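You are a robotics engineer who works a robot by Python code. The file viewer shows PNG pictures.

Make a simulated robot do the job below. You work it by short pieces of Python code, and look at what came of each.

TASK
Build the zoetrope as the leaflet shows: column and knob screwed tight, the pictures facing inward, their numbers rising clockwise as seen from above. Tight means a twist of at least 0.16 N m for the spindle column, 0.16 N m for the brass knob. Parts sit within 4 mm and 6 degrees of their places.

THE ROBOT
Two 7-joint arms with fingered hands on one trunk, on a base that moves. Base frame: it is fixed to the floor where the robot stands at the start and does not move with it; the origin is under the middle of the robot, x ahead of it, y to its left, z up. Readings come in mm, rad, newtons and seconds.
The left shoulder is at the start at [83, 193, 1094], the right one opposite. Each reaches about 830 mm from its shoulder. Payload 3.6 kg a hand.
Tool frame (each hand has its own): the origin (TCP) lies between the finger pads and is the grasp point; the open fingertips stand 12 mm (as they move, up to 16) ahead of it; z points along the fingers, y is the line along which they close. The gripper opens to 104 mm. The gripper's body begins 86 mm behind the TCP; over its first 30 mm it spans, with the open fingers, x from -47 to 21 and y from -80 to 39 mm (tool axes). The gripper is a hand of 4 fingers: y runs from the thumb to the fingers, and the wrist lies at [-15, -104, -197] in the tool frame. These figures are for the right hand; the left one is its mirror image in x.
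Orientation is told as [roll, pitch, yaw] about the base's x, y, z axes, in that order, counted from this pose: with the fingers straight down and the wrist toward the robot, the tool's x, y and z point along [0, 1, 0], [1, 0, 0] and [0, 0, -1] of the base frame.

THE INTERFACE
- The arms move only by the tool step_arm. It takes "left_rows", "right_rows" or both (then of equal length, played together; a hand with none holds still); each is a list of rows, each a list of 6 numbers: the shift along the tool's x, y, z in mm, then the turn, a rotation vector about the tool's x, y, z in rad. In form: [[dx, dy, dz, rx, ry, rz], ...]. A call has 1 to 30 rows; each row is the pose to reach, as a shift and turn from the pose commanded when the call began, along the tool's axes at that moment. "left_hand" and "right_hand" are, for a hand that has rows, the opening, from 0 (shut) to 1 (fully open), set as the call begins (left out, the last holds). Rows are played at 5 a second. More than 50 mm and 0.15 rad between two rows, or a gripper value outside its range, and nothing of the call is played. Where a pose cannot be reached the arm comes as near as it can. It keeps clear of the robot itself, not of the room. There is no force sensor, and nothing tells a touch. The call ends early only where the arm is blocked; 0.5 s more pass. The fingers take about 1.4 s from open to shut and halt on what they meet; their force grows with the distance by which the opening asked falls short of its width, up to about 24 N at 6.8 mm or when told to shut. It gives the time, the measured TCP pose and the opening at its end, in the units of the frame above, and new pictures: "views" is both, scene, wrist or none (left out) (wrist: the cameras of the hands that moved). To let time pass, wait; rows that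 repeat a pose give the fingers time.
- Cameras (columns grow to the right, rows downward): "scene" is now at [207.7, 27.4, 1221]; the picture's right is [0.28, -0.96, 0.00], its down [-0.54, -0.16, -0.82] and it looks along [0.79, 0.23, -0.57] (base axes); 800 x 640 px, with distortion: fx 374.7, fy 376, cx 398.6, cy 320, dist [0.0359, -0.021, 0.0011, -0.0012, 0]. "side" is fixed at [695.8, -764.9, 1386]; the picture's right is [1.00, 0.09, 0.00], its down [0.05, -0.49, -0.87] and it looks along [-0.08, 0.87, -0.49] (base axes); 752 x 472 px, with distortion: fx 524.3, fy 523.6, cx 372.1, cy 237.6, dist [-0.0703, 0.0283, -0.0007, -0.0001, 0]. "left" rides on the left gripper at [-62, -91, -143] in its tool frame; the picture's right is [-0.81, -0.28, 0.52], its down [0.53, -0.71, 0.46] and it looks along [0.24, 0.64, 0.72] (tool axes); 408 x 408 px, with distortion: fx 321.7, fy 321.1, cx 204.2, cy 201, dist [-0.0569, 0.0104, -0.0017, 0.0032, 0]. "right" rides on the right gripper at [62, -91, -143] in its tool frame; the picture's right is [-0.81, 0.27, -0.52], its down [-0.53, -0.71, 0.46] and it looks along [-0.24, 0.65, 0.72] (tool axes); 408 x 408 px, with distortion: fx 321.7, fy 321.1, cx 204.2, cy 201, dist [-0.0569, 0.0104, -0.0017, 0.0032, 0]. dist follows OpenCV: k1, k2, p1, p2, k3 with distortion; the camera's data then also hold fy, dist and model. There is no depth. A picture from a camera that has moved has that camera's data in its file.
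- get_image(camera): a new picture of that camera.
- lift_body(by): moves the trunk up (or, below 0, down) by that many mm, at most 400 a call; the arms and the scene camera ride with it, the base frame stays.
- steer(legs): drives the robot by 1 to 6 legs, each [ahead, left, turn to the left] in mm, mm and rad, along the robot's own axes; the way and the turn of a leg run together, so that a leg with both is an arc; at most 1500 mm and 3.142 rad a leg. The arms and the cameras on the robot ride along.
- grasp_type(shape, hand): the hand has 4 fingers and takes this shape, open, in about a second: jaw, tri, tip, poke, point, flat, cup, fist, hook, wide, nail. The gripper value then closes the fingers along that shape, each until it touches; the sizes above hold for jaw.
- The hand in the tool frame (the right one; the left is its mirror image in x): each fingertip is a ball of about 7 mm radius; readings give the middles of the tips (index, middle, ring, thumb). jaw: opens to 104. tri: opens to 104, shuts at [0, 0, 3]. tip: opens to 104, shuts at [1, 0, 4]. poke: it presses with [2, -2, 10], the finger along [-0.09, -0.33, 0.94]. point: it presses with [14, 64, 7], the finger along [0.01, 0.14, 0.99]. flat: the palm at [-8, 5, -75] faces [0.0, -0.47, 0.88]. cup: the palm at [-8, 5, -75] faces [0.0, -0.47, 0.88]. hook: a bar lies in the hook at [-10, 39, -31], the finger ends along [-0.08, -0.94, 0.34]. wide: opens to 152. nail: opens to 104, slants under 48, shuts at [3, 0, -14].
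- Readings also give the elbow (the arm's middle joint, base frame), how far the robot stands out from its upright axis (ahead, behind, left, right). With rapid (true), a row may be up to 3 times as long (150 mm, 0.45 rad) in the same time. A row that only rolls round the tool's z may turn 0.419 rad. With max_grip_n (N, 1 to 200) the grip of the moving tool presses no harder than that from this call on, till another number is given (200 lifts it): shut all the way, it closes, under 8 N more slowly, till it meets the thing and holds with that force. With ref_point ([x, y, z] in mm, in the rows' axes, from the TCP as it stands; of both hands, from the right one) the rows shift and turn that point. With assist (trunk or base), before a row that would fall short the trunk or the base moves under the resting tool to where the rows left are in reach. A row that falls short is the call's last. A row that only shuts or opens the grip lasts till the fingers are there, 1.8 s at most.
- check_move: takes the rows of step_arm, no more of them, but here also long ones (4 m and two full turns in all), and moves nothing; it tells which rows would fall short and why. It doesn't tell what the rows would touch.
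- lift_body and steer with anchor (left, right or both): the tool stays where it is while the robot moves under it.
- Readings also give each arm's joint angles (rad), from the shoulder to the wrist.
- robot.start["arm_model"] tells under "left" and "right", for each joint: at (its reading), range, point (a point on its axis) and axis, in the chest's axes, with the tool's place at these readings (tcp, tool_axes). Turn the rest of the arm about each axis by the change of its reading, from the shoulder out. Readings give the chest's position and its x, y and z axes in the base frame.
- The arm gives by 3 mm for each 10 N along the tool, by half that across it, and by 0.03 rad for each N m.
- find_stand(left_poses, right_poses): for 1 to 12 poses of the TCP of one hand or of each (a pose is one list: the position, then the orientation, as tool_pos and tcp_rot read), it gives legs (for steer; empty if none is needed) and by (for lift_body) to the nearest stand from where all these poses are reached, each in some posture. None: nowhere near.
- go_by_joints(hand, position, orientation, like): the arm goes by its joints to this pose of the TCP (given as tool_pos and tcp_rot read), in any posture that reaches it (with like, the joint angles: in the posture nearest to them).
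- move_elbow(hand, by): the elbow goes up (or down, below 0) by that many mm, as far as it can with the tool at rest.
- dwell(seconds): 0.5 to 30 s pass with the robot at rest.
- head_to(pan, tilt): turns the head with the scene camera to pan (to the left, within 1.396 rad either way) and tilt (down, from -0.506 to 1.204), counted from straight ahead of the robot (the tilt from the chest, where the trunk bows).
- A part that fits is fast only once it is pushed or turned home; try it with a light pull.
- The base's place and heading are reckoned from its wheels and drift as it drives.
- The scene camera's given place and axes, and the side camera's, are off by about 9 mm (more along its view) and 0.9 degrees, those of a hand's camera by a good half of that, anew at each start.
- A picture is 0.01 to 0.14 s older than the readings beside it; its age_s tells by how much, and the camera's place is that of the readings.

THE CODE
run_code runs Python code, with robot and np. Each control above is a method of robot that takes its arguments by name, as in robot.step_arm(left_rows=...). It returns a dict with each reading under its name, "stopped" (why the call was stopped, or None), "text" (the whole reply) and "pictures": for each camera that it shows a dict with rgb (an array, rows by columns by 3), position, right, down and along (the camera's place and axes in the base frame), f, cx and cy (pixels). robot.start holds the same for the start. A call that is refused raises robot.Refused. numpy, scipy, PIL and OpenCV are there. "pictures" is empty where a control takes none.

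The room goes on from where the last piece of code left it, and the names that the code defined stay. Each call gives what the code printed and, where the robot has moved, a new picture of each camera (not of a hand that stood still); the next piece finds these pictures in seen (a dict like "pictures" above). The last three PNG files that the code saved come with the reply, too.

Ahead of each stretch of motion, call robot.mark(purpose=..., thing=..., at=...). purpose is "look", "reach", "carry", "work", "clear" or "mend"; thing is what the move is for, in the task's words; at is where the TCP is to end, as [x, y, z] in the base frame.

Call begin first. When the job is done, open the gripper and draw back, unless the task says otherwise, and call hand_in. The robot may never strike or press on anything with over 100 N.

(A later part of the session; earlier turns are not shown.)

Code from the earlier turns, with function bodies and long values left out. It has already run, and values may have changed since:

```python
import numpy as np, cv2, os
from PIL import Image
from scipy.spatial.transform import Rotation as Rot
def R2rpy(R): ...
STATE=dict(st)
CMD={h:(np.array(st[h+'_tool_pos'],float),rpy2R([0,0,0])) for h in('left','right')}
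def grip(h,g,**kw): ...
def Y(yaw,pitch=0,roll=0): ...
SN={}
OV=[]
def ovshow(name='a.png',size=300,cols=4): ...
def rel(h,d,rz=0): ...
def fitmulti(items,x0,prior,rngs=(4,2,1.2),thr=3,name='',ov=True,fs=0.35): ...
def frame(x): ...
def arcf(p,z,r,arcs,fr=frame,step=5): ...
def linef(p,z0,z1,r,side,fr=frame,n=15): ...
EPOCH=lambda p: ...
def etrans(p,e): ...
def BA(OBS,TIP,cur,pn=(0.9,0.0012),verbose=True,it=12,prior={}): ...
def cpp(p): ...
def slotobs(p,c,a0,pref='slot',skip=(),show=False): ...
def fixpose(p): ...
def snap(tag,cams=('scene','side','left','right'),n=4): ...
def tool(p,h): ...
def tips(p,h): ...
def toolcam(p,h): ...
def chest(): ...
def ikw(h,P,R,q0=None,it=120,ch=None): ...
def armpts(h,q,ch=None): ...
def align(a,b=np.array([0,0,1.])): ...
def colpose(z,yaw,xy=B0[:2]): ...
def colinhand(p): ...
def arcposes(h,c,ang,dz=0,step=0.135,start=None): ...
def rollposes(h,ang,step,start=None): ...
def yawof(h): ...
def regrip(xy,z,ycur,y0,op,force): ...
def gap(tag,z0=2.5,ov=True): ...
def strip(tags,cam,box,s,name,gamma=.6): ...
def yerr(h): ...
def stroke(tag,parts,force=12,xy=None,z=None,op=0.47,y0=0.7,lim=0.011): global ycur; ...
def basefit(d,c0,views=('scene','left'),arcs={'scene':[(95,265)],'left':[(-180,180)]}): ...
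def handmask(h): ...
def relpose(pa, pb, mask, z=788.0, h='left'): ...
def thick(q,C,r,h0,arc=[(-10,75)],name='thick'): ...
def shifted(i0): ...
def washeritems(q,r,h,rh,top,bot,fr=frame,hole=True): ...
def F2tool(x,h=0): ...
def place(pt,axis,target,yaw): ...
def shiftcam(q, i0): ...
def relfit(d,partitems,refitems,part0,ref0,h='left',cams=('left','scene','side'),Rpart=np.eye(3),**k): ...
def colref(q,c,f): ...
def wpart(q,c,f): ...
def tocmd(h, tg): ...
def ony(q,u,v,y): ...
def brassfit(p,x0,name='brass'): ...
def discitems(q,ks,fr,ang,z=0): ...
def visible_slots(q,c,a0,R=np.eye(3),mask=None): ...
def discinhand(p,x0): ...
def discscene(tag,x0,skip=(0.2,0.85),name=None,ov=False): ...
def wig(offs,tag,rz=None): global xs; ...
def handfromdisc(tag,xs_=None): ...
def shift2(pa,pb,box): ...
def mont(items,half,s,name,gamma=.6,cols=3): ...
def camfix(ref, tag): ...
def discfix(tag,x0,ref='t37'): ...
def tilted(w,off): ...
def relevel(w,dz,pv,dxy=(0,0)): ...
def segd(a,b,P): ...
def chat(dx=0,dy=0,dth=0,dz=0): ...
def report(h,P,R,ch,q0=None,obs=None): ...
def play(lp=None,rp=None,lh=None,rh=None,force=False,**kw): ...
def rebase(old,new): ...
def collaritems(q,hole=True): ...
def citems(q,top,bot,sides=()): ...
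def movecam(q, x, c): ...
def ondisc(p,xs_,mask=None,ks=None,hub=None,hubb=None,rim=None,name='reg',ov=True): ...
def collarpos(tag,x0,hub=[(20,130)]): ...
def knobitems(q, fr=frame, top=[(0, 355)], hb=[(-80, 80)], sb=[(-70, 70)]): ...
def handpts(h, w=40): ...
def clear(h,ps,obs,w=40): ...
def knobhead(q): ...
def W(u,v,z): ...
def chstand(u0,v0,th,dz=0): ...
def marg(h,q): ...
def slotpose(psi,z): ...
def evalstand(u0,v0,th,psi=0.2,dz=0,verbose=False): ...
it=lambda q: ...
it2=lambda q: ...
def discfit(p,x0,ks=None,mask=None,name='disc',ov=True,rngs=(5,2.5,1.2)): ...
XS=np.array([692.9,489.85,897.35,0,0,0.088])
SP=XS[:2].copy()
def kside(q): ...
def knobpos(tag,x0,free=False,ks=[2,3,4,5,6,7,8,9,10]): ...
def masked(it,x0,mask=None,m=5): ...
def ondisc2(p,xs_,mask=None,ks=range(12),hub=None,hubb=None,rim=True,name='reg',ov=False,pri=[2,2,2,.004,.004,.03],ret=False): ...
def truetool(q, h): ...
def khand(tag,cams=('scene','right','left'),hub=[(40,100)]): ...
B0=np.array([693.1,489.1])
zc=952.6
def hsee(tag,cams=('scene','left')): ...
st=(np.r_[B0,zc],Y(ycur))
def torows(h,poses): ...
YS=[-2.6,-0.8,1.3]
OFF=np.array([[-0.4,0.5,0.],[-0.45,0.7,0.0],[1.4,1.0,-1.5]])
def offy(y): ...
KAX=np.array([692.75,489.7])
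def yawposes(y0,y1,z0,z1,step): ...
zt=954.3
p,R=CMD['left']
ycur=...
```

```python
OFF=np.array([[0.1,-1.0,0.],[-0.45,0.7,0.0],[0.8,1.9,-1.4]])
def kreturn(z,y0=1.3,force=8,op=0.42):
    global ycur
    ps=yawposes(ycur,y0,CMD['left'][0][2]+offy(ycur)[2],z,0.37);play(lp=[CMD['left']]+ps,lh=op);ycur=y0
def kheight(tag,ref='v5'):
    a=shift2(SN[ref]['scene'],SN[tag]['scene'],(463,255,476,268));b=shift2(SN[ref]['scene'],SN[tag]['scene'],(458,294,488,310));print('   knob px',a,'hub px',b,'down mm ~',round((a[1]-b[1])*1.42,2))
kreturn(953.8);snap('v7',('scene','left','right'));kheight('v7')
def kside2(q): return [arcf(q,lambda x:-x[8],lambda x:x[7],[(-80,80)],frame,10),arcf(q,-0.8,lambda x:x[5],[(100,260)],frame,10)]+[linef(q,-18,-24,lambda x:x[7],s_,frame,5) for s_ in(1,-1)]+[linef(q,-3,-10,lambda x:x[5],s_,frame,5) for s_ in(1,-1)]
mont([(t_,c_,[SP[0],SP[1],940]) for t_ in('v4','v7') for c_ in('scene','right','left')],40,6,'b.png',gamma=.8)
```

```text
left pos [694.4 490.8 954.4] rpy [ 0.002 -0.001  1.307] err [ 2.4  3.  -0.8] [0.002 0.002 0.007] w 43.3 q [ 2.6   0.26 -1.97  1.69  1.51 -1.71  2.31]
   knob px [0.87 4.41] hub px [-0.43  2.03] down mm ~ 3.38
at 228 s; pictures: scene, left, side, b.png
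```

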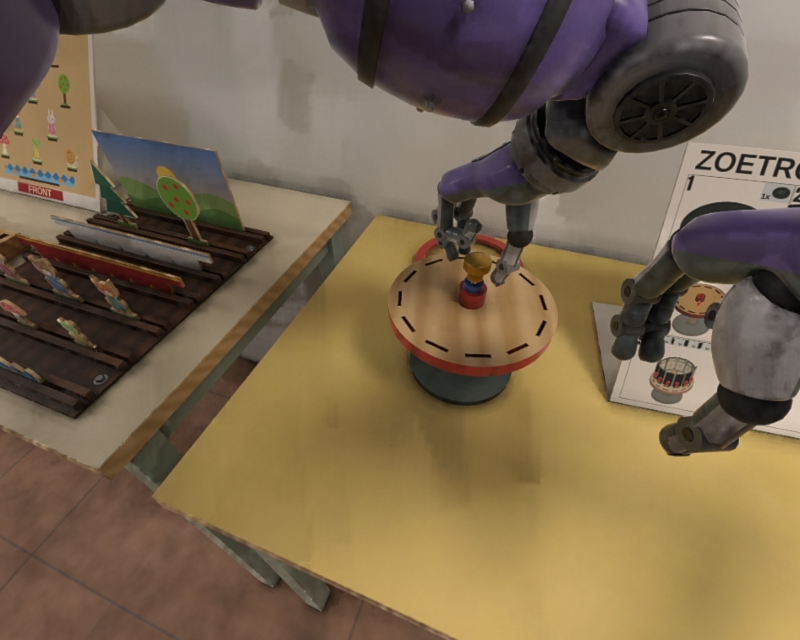

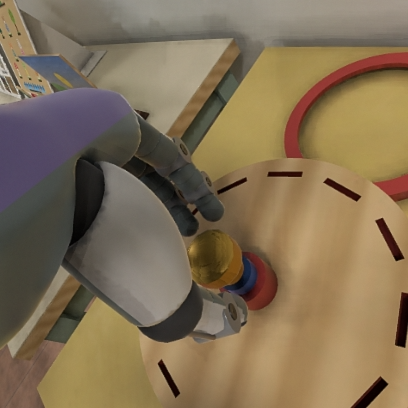

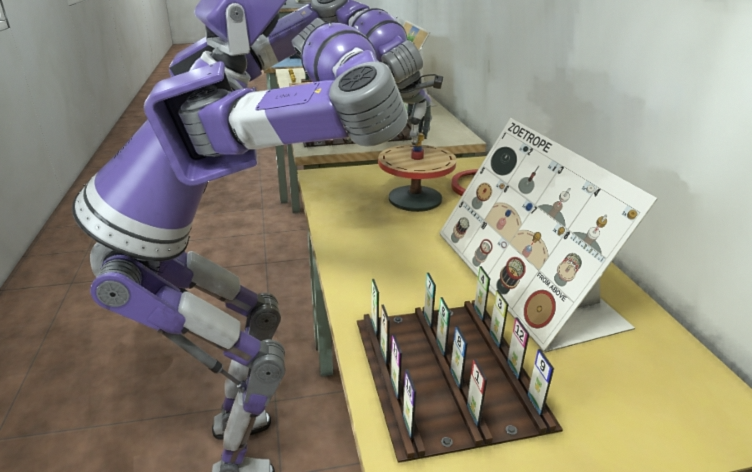

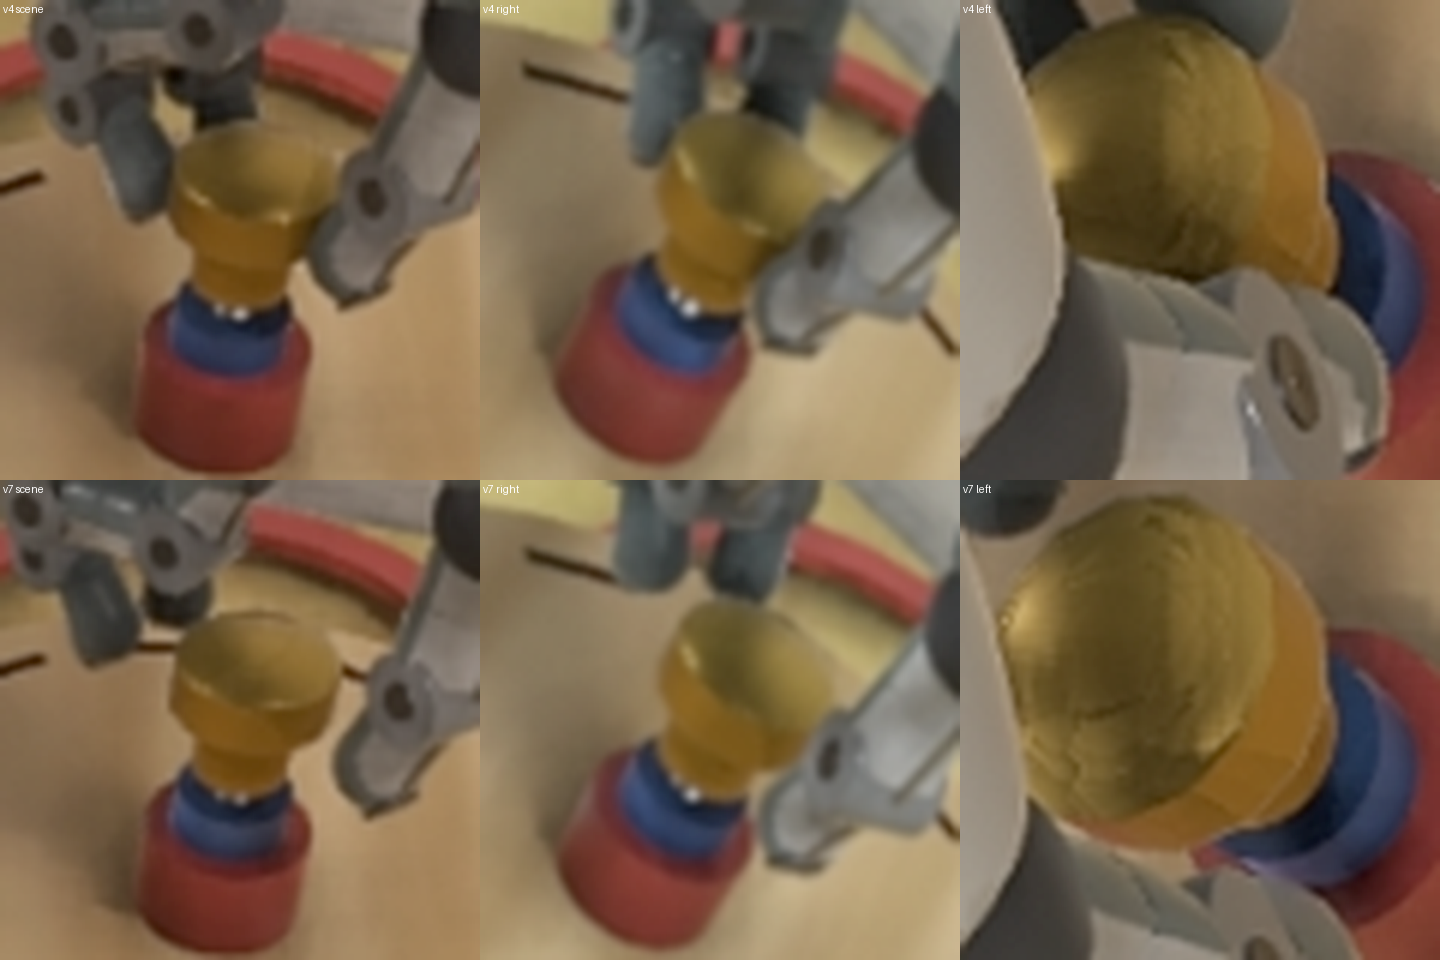

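```python
KH={}
def kheight(tag,z0=None):
    qs=ondisc2(SN[tag]['scene'],XS,ks=range(2,11),hubb=[(-70,70)],rim=False);ql,x=ondisc2(SN[tag]['left'],XS,handmask('left'),hubb=[(20,80)],ret=True);P_,R_=truetool(ql,'left')
    z0=z0 or (list(KH.values())[-1]-0.75 if KH else 956.5)
    its=kside2(qs)+knobitems(ql,top=[(120,250)],hb=[(-25,85)],sb=[(-10,55)])
    xk_=fitmulti(its,np.r_[KAX,z0,0,0,14.7,11.3,8.5,25.2],[.15,.15,2,1e-3,1e-3,.01,.01,.01,.01],rngs=(2,1.2),name='knob',ov=True);KH[tag]=xk_[2]
    print('  ',tag,'TCP',P_.round(2),'knob top',xk_[:3].round(2),'gap',round(xk_[2]-25.2-926.25,2),'disc',x[:2].round(2),x[5].round(4));return xk_[2],P_
OV.clear();zk,P_=kheight('v7')
def kstroke(zk,y1=-2.6,force=8,step=0.24,pre=0.5):
    global ycur
    grip('left',0,max_grip_n=force);z0=zk-3.1
    play(lp=yawposes(ycur,y1,z0-pre,z0-pre-0.2*(ycur-y1),step));ycur=y1;print('   tips',STATE['left_fingertips'])
kstroke(zk);kreturn(zk-0.78-3.1);snap('v8',('scene','left'));zk,P_=kheight('v8');ovshow('a.png',400)
```

```text
reg scene v7 [ 0.152  0.076 -0.15   0.001  0.     0.   ] +- [0.342 0.16  0.328 0.002 0.002 0.002] inl 209/209 md 0.10
reg left v7 [ 1.309  0.556  0.743 -0.002  0.001 -0.002] +- [0.058 0.076 0.122 0.002 0.002 0.001] inl 154/159 md 0.10
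knob [692.762 489.808 956.235  -0.     -0.     14.698  11.299   8.505  25.202] +- [0.127 0.139 0.203 0.002 0.002 0.017 0.017 0.022 0.017] inl 63/92 md 0.24
   v7 TCP [693.04 490.14 953.66] knob top [692.76 489.81 956.23] gap 4.78 disc [1.31 0.56] -0.0016
left pos [694.6 491.1 954.5] rpy [ 0.002 -0.001  1.306] err [ 2.6  3.3 -0.7] [0.002 0.002 0.006] w 23.5 q [ 2.6   0.26 -1.97  1.69  1.51 -1.71  2.31]
left pos [694.  490.6 952.7] rpy [ 0.005 -0.003 -2.597] err [ 1.4 -0.1  0.8] [-0.006 -0.     0.003] w 22.7 q [ 2.25  0.17 -1.64  0.78  2.21 -2.02 -2.17]
   tips [[-9.9, 16.3, 4.5], [8.9, 17.9, 3.4], [24.7, -3.7, -65.5], [0.2, -20.5, 2.9]]
left pos [693.5 488.8 953.2] rpy [0.    0.001 1.311] err [ 1.5  1.  -0.6] [-0.001  0.     0.011] w 44.7 q [ 2.6   0.26 -1.96  1.7   1.51 -1.71  2.32]
reg scene v8 [ 0.053  0.031 -0.067 -0.     0.001  0.   ] +- [0.343 0.157 0.324 0.002 0.002 0.002] inl 209/209 md 0.10
reg left v8 [ 1.035 -1.364  0.64  -0.003  0.002  0.001] +- [0.056 0.077 0.115 0.002 0.002 0.001] inl 154/161 md 0.10
knob [692.74  489.795 955.393  -0.     -0.     14.698  11.299   8.504  25.201] +- [0.116 0.132 0.179 0.002 0.002 0.018 0.017 0.02  0.017] inl 66/92 md 0.19
   v8 TCP [692.35 489.99 952.56] knob top [692.74 489.8  955.39] gap 3.94 disc [ 1.03 -1.36] 0.0009
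at 237 s; pictures: scene, side, a.png
```

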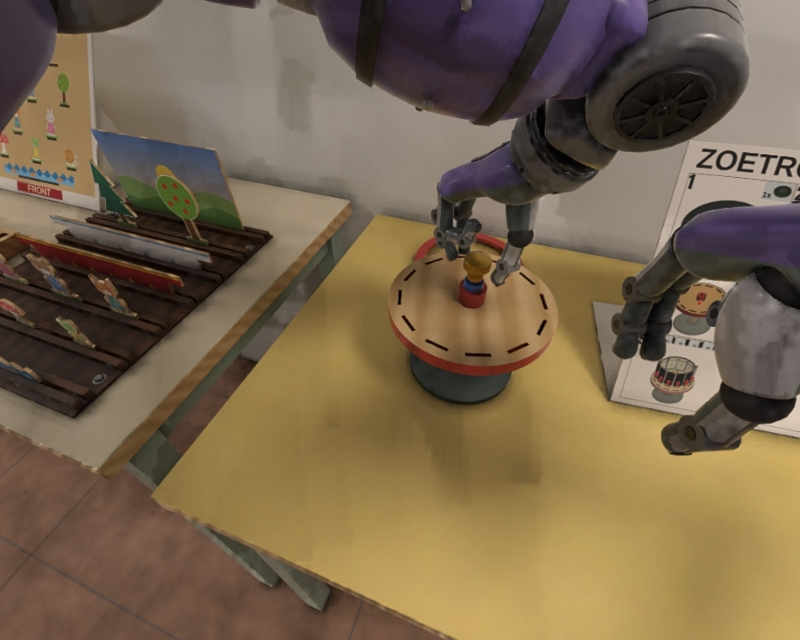

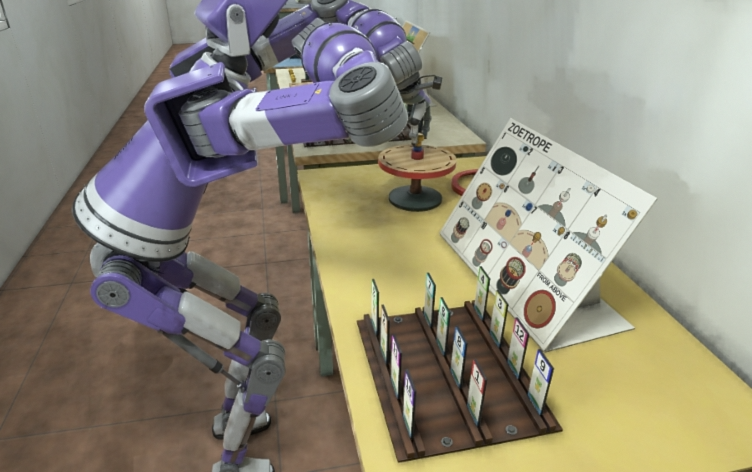

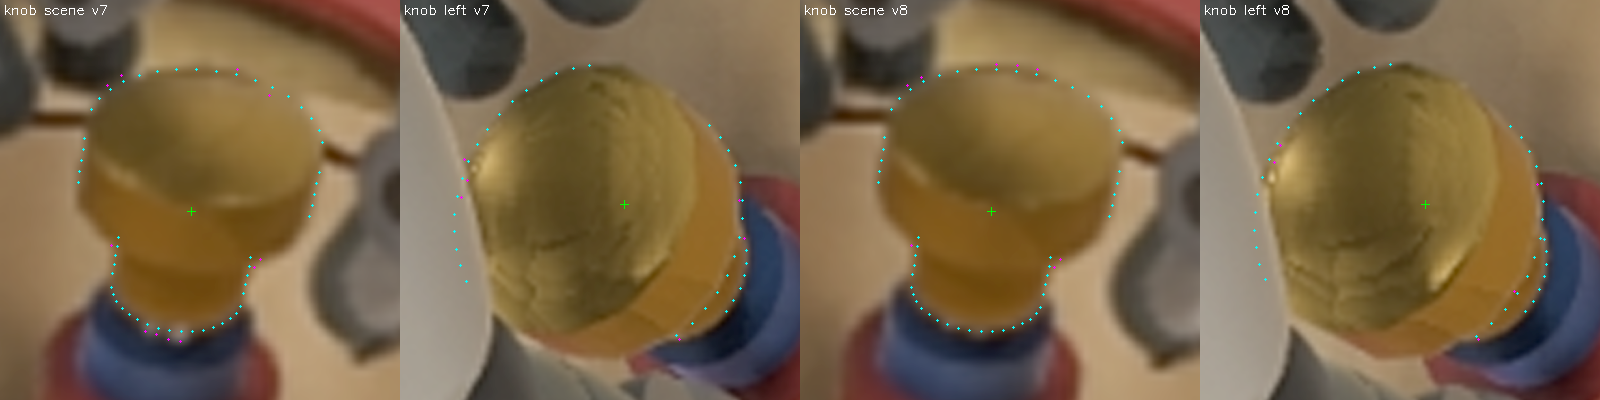

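```python
for i in range(3):
    zprev=zk;kstroke(zk)
    tp=STATE['left_fingertips']
    if tp[3][0]<-2.5 or STATE['left_width']<19: print('resistance?');break
    kreturn(zk-0.78-3.1);snap('v%d'%(9+i),('scene','left'));OV.clear();zk,P_=kheight('v%d'%(9+i))
    if zprev-zk<0.45: print('slow');break
mont([('v%d'%k,c_,[SP[0],SP[1],935]) for c_ in('scene','left') for k in range(9,10+i)],40,6,'b.png',gamma=.8)
```

```text
left pos [693.6 489.  953.2] rpy [0.001 0.001 1.309] err [ 1.6  1.2 -0.6] [-0.001  0.001  0.009] w 24.7 q [ 2.6   0.26 -1.96  1.69  1.51 -1.71  2.31]
left pos [694.3 491.9 951.4] rpy [ 0.004  0.002 -2.597] err [1.6 1.2 0.4] [-0.002 -0.004  0.003] w 24.1 q [ 2.29  0.18 -1.7   0.79  2.26 -2.01 -2.18]
   tips [[-8.8, 18.4, 4.7], [8.8, 18.0, 4.6], [25.1, -4.2, -65.8], [2.0, -19.5, 1.9]]
left pos [694.2 489.6 952.6] rpy [ 0.001 -0.001  1.312] err [ 2.2  1.8 -0.3] [0.001 0.001 0.012] w 44.3 q [ 2.62  0.26 -1.98  1.69  1.53 -1.7   2.31]
reg scene v9 [ 0.038 -0.013 -0.044  0.     0.001 -0.   ] +- [0.336 0.157 0.317 0.002 0.002 0.002] inl 209/209 md 0.10
reg left v9 [ 2.017 -0.374  0.917  0.001  0.    -0.001] +- [0.054 0.07  0.117 0.002 0.002 0.001] inl 157/164 md 0.10
knob [692.739 489.805 954.736  -0.     -0.     14.697  11.299   8.505  25.201] +- [0.131 0.152 0.206 0.002 0.002 0.018 0.017 0.021 0.017] inl 70/92 md 0.27
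   v9 TCP [692.18 490.03 951.68] knob top [692.74 489.81 954.74] gap 3.29 disc [ 2.02 -0.37] -0.0007
left pos [694.1 489.8 952.5] rpy [0.004 0.001 1.306] err [ 2.1  2.  -0.4] [0.    0.004 0.006] w 23.7 q [ 2.62  0.26 -1.98  1.69  1.53 -1.7   2.31]
left pos [694.1 491.1 950.7] rpy [ 0.01  -0.002 -2.591] err [1.5 0.4 0.3] [-0.01  -0.004  0.009] w 23.8 q [ 2.28  0.19 -1.65  0.8   2.23 -2.01 -2.16]
   tips [[-7.2, 17.9, 4.1], [9.4, 17.8, 5.6], [24.9, -5.6, -66.6], [1.0, -19.9, 1.6]]
left pos [693.4 488.4 952.2] rpy [-0.004 -0.003  1.307] err [ 1.4  0.6 -0.1] [ 0.002 -0.005  0.007] w 42.8 q [ 2.62  0.26 -1.98  1.7   1.52 -1.7   2.32]
reg scene v10 [ 0.102  0.11  -0.197 -0.     0.001 -0.001] +- [0.33  0.153 0.312 0.002 0.002 0.002] inl 209/209 md 0.10
reg left v10 [ 1.34  -0.762  0.991 -0.001  0.001  0.   ] +- [0.056 0.078 0.115 0.002 0.002 0.001] inl 158/166 md 0.10
knob [692.748 489.77  954.063  -0.     -0.     14.698  11.299   8.504  25.201] +- [0.126 0.136 0.197 0.002 0.002 0.017 0.017 0.02  0.017] inl 70/92 md 0.27
   v10 TCP [692.03 489.09 951.21] knob top [692.75 489.77 954.06] gap 2.61 disc [ 1.34 -0.76] 0.0004
left pos [693.3 488.2 951.7] rpy [ 0.001 -0.005  1.302] err [ 1.3  0.4 -0.6] [ 0.005 -0.     0.002] w 24.5 q [ 2.62  0.26 -1.98  1.7   1.52 -1.7   2.31]
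left pos [693.2 490.2 949.7] rpy [-0.001 -0.001 -2.595] err [ 0.6 -0.5  0. ] [0.    0.001 0.005] w 23.2 q [ 2.24  0.18 -1.62  0.78  2.19 -2.03 -2.16]
   tips [[-7.4, 17.5, 4.0], [8.0, 18.6, 4.6], [25.1, -4.1, -66.2], [1.8, -20.4, 2.7]]
left pos [693.  489.4 951. ] rpy [-0.001 -0.004  1.312] err [ 1.   1.6 -0.6] [ 0.004 -0.002  0.012] w 43.3 q [ 2.6   0.25 -1.99  1.7   1.52 -1.7   2.33]
reg scene v11 [ 0.108  0.041 -0.038  0.     0.001 -0.   ] +- [0.343 0.156 0.33  0.002 0.002 0.002] inl 209/209 md 0.10
reg left v11 [ 1.173 -0.523  0.67  -0.    -0.001 -0.   ] +- [0.054 0.074 0.112 0.002 0.002 0.001] inl 156/160 md 0.10
knob [692.741 489.85  953.126  -0.     -0.     14.697  11.299   8.503  25.201] +- [0.119 0.142 0.189 0.002 0.002 0.018 0.017 0.019 0.017] inl 67/92 md 0.19
   v11 TCP [691.85 489.92 950.33] knob top [692.74 489.85 953.13] gap 1.68 disc [ 1.17 -0.52] -0.0
at 267 s; pictures: scene, side, b.png
```

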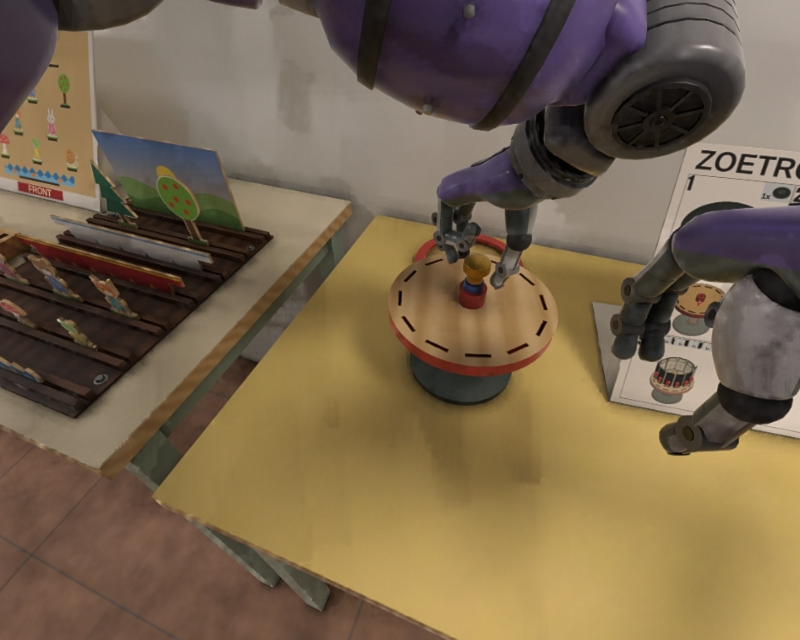

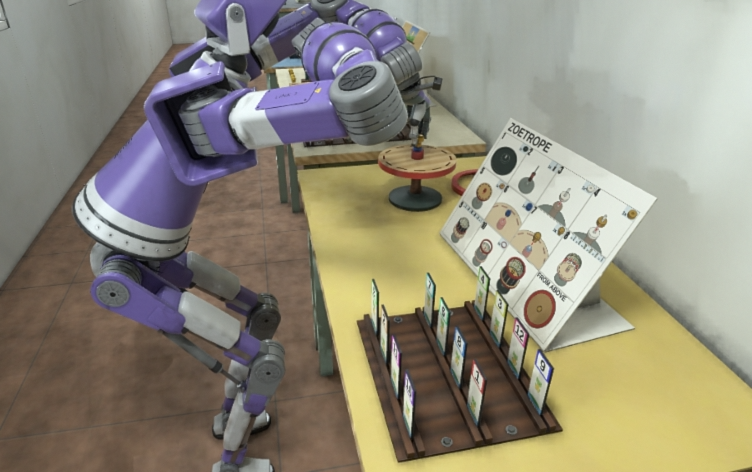

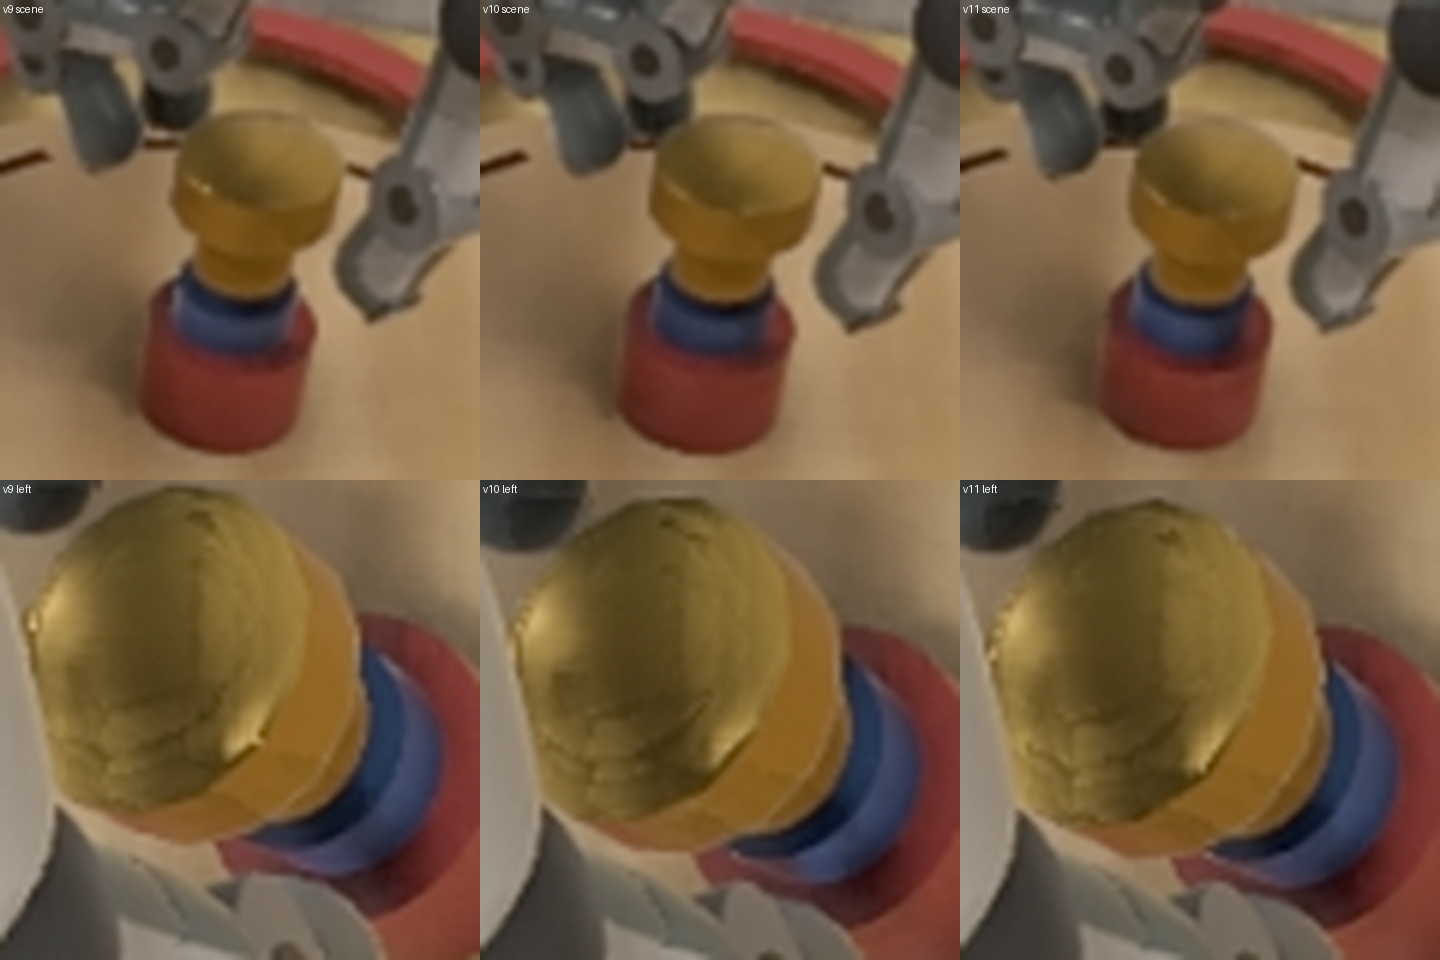

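```python
def thumbshift(ref,tag): return shift2(SN[ref]['left'],SN[tag]['left'],(200,285,236,312))
def kparts(pre,zk,parts,force,lim=2.2,step=0.24,press=0.5,regrip=True):
    global ycur
    if regrip: grip('left',0,max_grip_n=force);snap(pre+'a',('left','scene'))
    z0=zk-3.1-press;tags=[pre+'a'];y00=ycur
    for i,a in enumerate(parts):
        play(lp=yawposes(ycur,ycur-a,z0-0.2*(y00-ycur),z0-0.2*(y00-ycur+a),step));ycur-=a;tg_=pre+'_%d'%i;snap(tg_,('left','scene'));tags.append(tg_)
        ts=thumbshift(pre+'a',tg_);xd_=discfit(SN[tg_]['scene'],XS,ks=range(3,11),ov=False)
        print('   yaw %.2f'%ycur,STATE['left_fingertips'],'thumb px',ts)
        if STATE['left_fingertips'][3][0]<-lim or abs(xd_[5]-XS[5])>0.02 or np.linalg.norm(xd_[:2]-XS[:2])>1.5: print('resistance');break
    strip(tags,'left',(165,190,290,330),3.2,'a.png',gamma=.7);return tags
tags=kparts('v12',zk,[1.3,1.3,1.3],5)
```

```text
left pos [692.7 489.  950.5] rpy [ 0.001 -0.001  1.309] err [ 0.8  1.2 -1.1] [0.001 0.001 0.009] w 25.8 q [ 2.6   0.25 -1.99  1.7   1.52 -1.7   2.33]
left pos [692.8 490.3 948.7] rpy [ 0.    -0.004  0.008] err [ 0.1  1.8 -1.1] [ 0.    -0.004  0.008] w 24.6 q [ 2.63  0.67 -2.    2.    1.26 -0.97  1.17]
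disc scene [693.09  489.842 897.147   0.001   0.001   0.087] +- [0.37  0.162 0.338 0.002 0.003 0.002] inl 160/160 md 0.10
   yaw 0.00 [[-7.8, 18.8, 3.4], [8.3, 17.5, 3.6], [24.7, -6.7, -63.0], [0.4, -20.7, 3.2]] thumb px [-0.25 -0.7 ]
left pos [694.6 489.6 948.3] rpy [-0.001 -0.005 -1.294] err [ 1.6  0.1 -0.7] [-0.005 -0.     0.006] w 24.9 q [ 2.3   0.67 -1.67  1.49  2.19 -1.14 -0.89]
disc scene [693.028 489.925 897.147   0.001   0.001   0.088] +- [0.378 0.169 0.342 0.002 0.003 0.002] inl 160/160 md 0.09
   yaw -1.30 [[-7.8, 18.8, 3.4], [8.3, 17.5, 3.6], [25.2, -5.4, -63.3], [0.4, -20.7, 3.2]] thumb px [-0.81  0.2 ]
left pos [694.3 489.7 948.1] rpy [-0.001 -0.002 -2.596] err [ 1.6 -1.  -0.6] [-0.     0.002  0.004] w 23.9 q [ 2.25  0.17 -1.66  0.78  2.22 -2.01 -2.18]
disc scene [692.845 489.895 897.398  -0.002   0.001   0.088] +- [0.361 0.162 0.333 0.002 0.003 0.002] inl 160/160 md 0.10
   yaw -2.60 [[-7.8, 18.8, 3.4], [8.2, 19.0, 3.8], [25.2, -5.4, -63.3], [1.0, -20.5, 2.7]] thumb px [-2.45  0.09]
at 273 s; pictures: scene, left, side, a.png
```

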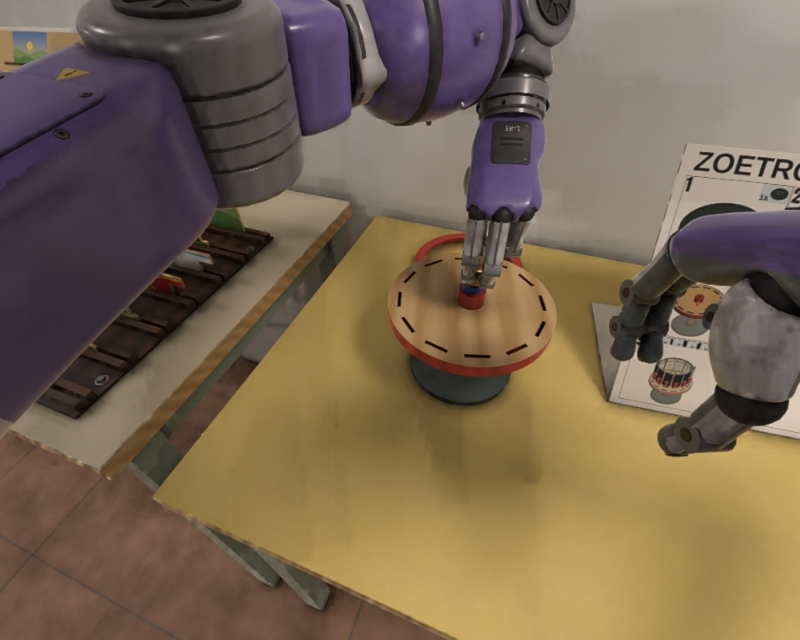

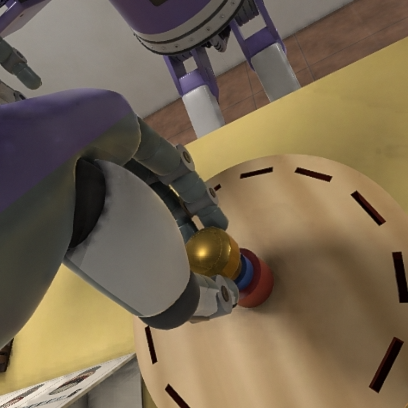

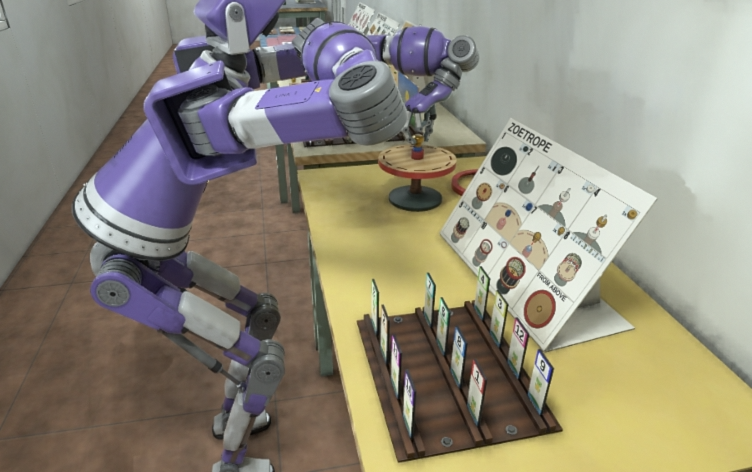

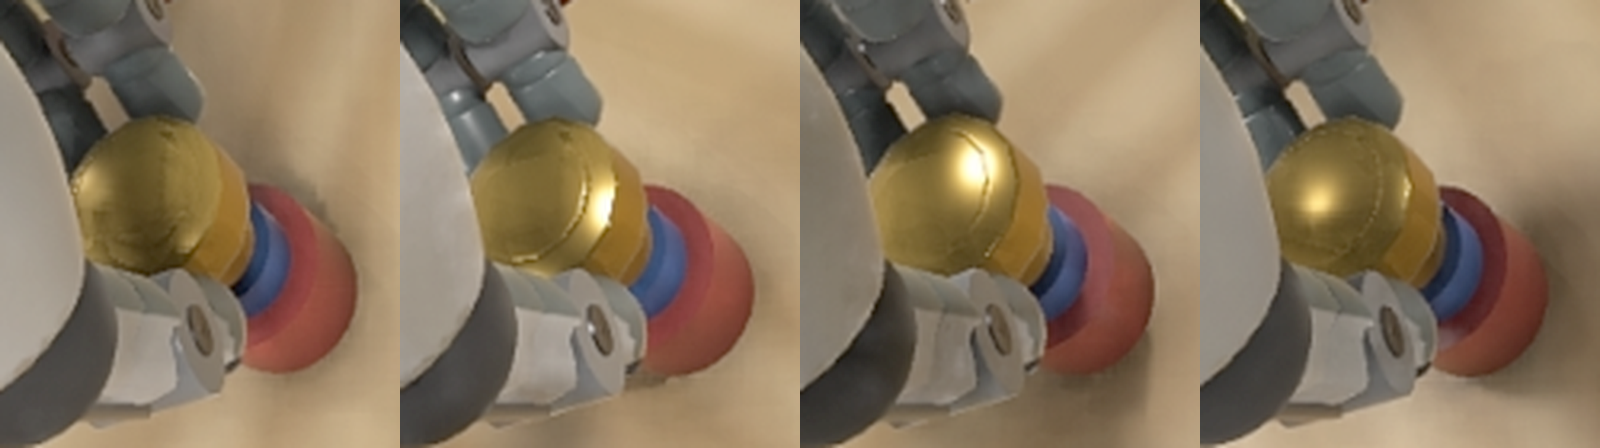

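```python
kreturn(zk-0.78-3.1);snap('v13',('scene','left'));OV.clear();zk,P_=kheight('v13')
tags=kparts('v14',zk,[0.98,0.98,0.97,0.97],5,lim=1.3)
```

```text
left pos [692.7 488.7 949.3] rpy [ 0.005 -0.001  1.307] err [ 0.8  0.9 -1.3] [0.002 0.005 0.007] w 43.4 q [ 2.6   0.25 -2.    1.69  1.52 -1.68  2.32]
reg scene v13 [ 0.091  0.053 -0.13   0.     0.    -0.001] +- [0.337 0.152 0.325 0.002 0.002 0.002] inl 209/209 md 0.09
reg left v13 [ 0.564 -0.613  0.294  0.     0.001 -0.002] +- [0.056 0.077 0.117 0.002 0.002 0.001] inl 154/159 md 0.10
knob [692.732 489.815 952.394  -0.     -0.     14.698  11.299   8.503  25.201] +- [0.121 0.149 0.193 0.002 0.002 0.017 0.017 0.019 0.017] inl 68/92 md 0.18
   v13 TCP [692.07 489.32 949.  ] knob top [692.73 489.82 952.39] gap 0.94 disc [ 0.56 -0.61] -0.0015
left pos [692.8 488.6 949.5] rpy [0.001 0.    1.305] err [ 0.8  0.8 -1.1] [0.    0.001 0.005] w 24.3 q [ 2.6   0.25 -2.    1.7   1.52 -1.68  2.32]
left pos [693.1 490.5 949.3] rpy [ 0.006 -0.003  0.327] err [ 0.6  2.1 -0. ] [ 0.007 -0.001  0.007] w 24.4 q [ 2.64  0.57 -2.    2.    1.22 -1.18  1.54]
disc scene [693.075 489.72  897.209  -0.      0.002   0.087] +- [0.372 0.165 0.339 0.002 0.003 0.002] inl 160/160 md 0.09
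   yaw 0.32 [[-9.3, 19.0, 4.5], [9.4, 19.6, 4.1], [24.6, -5.4, -63.8], [0.1, -20.7, 2.5]] thumb px [ 0.32 -0.33]
left pos [694.1 491.2 948. ] rpy [ 0.008  0.    -0.652] err [ 1.   2.3 -0.5] [ 0.006 -0.005  0.008] w 22.8 q [ 2.49  0.76 -1.89  1.82  1.76 -0.8   0.06]
disc scene [692.906 489.875 897.259   0.001   0.002   0.087] +- [0.356 0.155 0.325 0.002 0.003 0.002] inl 160/160 md 0.08
   yaw -0.66 [[-9.3, 19.0, 4.5], [9.0, 18.3, 3.4], [24.6, -5.4, -63.8], [0.1, -20.7, 2.5]] thumb px [-0.3  -1.46]
left pos [693.8 491.5 947.5] rpy [-0.004 -0.002 -1.623] err [ 0.9  1.7 -0.7] [-0.002  0.004  0.007] w 22.7 q [ 2.24  0.56 -1.6   1.3   2.26 -1.39 -1.24]
disc scene [693.14  489.947 897.186   0.      0.001   0.087] +- [0.382 0.168 0.343 0.002 0.003 0.002] inl 159/160 md 0.09
   yaw -1.63 [[-9.3, 19.0, 4.5], [9.2, 20.0, 3.2], [24.6, -5.4, -63.8], [0.1, -18.8, 3.1]] thumb px [-0.33 -1.59]
left pos [693.  493.1 947.5] rpy [-0.005 -0.001 -2.594] err [ 0.4  2.4 -0.5] [0.004 0.003 0.006] w 24.8 q [ 2.25  0.18 -1.65  0.79  2.21 -2.01 -2.17]
disc scene [692.901 489.863 897.307  -0.      0.003   0.087] +- [0.378 0.17  0.344 0.002 0.003 0.002] inl 160/160 md 0.10
   yaw -2.60 [[-9.3, 18.1, 3.5], [9.2, 20.0, 3.2], [24.6, -5.4, -63.8], [-0.5, -19.7, 3.0]] thumb px [-0.72  0.29]
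at 285 s; pictures: scene, side, a.png
```

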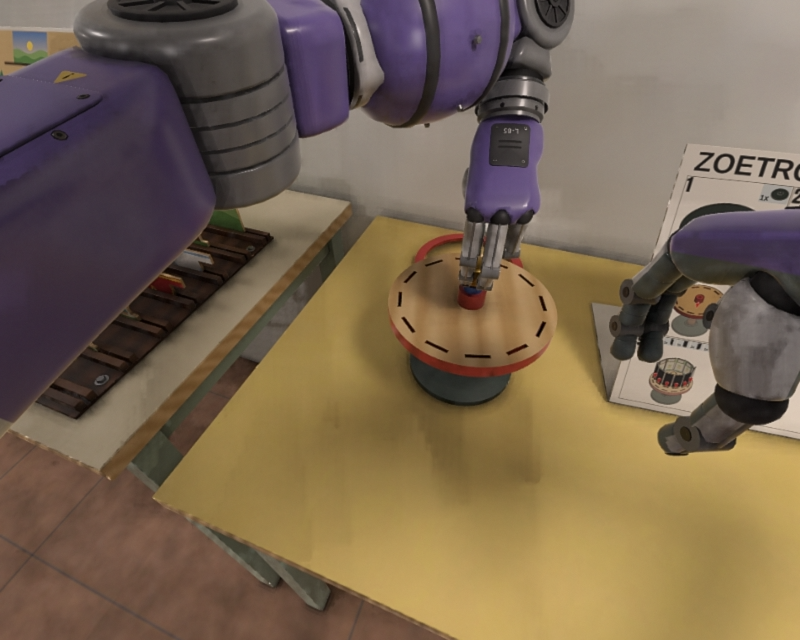

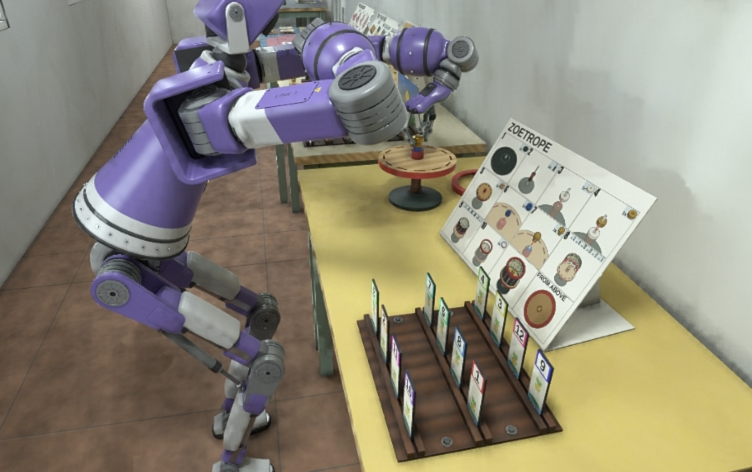

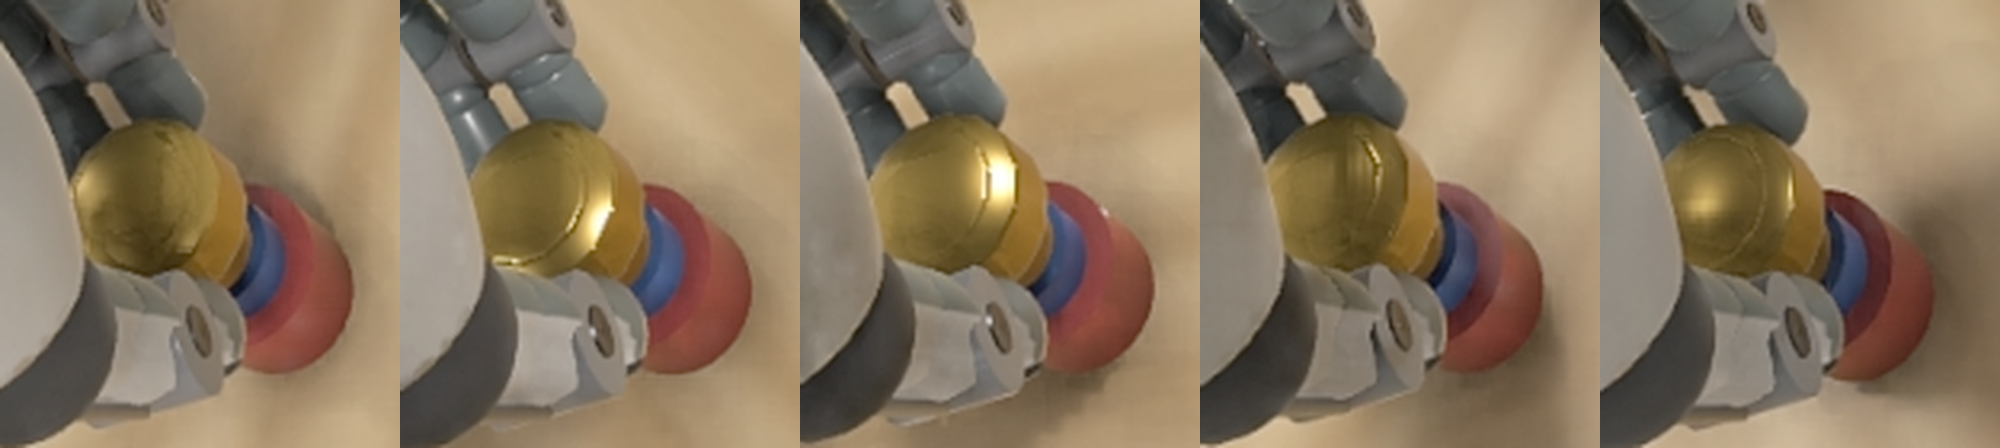

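```python
from scipy.ndimage import gaussian_filter as gf
def sharp(tags,cam,box,s,name):
    ims=[]
    for t_ in tags:
        I=SN[t_][cam]['rgb'].astype(float);L=np.log(I+6);L=L+2.0*(L-gf(L,(2.5,2.5,0)));I=np.clip((L-np.log(15))/(np.log(260)-np.log(15)),0,1)*255
        ims.append(np.array(Image.fromarray(I.astype(np.uint8)).crop(box).resize((int((box[2]-box[0])*s),int((box[3]-box[1])*s)),Image.LANCZOS)))
    Image.fromarray(np.hstack(ims)).save(name)
sharp(tags[1:],'left',(185,220,250,295),7,'a.png')
for t_ in tags:
    ql,x=ondisc2(SN[t_]['left'],XS,handmask('left'),hubb=[(20,80)],ret=True);P_,R_=truetool(ql,'left');print(t_,P_.round(2),(R2rpy(R_)-R2rpy(SN[t_]['left']['cmd']['left'][1])).round(4),(P_-SN[t_]['left']['cmd']['left'][0]).round(2))
```

```text
reg left v14a [ 0.59  -0.885  0.332 -0.002  0.001 -0.001] +- [0.056 0.075 0.115 0.002 0.002 0.001] inl 154/162 md 0.10
v14a [692.15 489.39 949.17] [ 0.    -0.002  0.006] [ 0.2   1.59 -1.48]
reg left v14_0 [ 0.589  0.619  1.011  0.002  0.001 -0.001] +- [0.084 0.048 0.121 0.002 0.002 0.001] inl 150/153 md 0.10
v14_0 [692.44 489.97 948.29] [ 0.004 -0.004  0.008] [-0.09  1.61 -1.06]
reg left v14_1 [ 0.911  0.493  0.287  0.001 -0.002 -0.001] +- [0.067 0.071 0.12  0.001 0.002 0.001] inl 148/151 md 0.10
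v14_1 [693.27 490.77 947.71] [0.006 0.001 0.009] [ 0.15  1.85 -0.78]
reg left v14_2 [ 1.167  0.805  0.418  0.001  0.    -0.   ] +- [0.05  0.077 0.11  0.002 0.002 0.001] inl 154/159 md 0.10
v14_2 [692.61 490.74 947.08] [-0.004 -0.003  0.007] [-0.33  0.96 -1.13]
reg left v14_3 [ 1.485  0.999  0.929 -0.002  0.    -0.   ] +- [0.089 0.063 0.116 0.002 0.002 0.001] inl 166/168 md 0.10
v14_3 [691.5  492.03 946.57] [-0.006  0.     0.006] [-1.15  1.33 -1.44]
at 285 s; pictures: a.png
```

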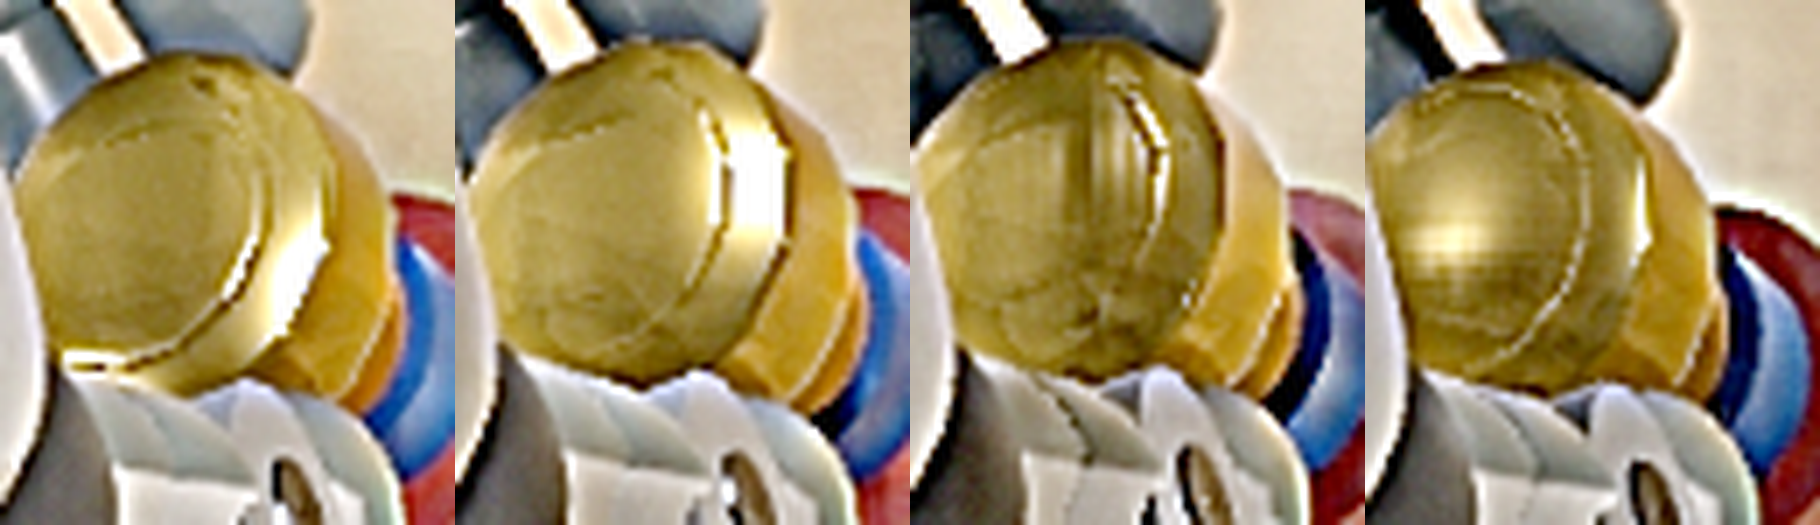

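```python
OFF=np.array([[-0.3,0.4,-0.8],[-0.1,1.3,-0.6],[0.4,1.8,-1.4]])
kreturn(zk-0.78-3.1+0.3);snap('v15',('scene','left','right'));OV.clear();zk,P_=kheight('v15');print(KH)
mont([(t_,c_,[SP[0],SP[1],930]) for t_ in('v13','v15') for c_ in('scene','left')],30,8,'a.png',gamma=.7,cols=4)
```

```text
left pos [692.9 490.7 948.8] rpy [ 0.001 -0.002  1.308] err [ 0.5  2.8 -1.4] [0.002 0.    0.008] w 43.0 q [ 2.6   0.26 -2.    1.7   1.52 -1.68  2.33]
reg scene v15 [ 0.071  0.089 -0.121  0.     0.001 -0.   ] +- [0.341 0.156 0.331 0.002 0.002 0.002] inl 209/209 md 0.10
reg left v15 [ 1.205  0.04   0.596 -0.     0.001 -0.001] +- [0.053 0.072 0.11  0.002 0.001 0.001] inl 157/161 md 0.10
knob [692.713 489.754 952.168  -0.     -0.     14.697  11.299   8.503  25.201] +- [0.116 0.128 0.184 0.002 0.002 0.018 0.017 0.019 0.017] inl 64/92 md 0.15
   v15 TCP [691.65 490.65 948.2 ] knob top [692.71 489.75 952.17] gap 0.72 disc [1.2  0.04] -0.001
{'v7': np.float64(956.2349363733525), 'v8': np.float64(955.3927858988212), 'v9': np.float64(954.7356037114882), 'v10': np.float64(954.0629240146781), 'v11': np.float64(953.1261148188005), 'v13': np.float64(952.3935147201645), 'v15': np.float64(952.1681099866286)}
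at 289 s; pictures: scene, left, side, a.png
```

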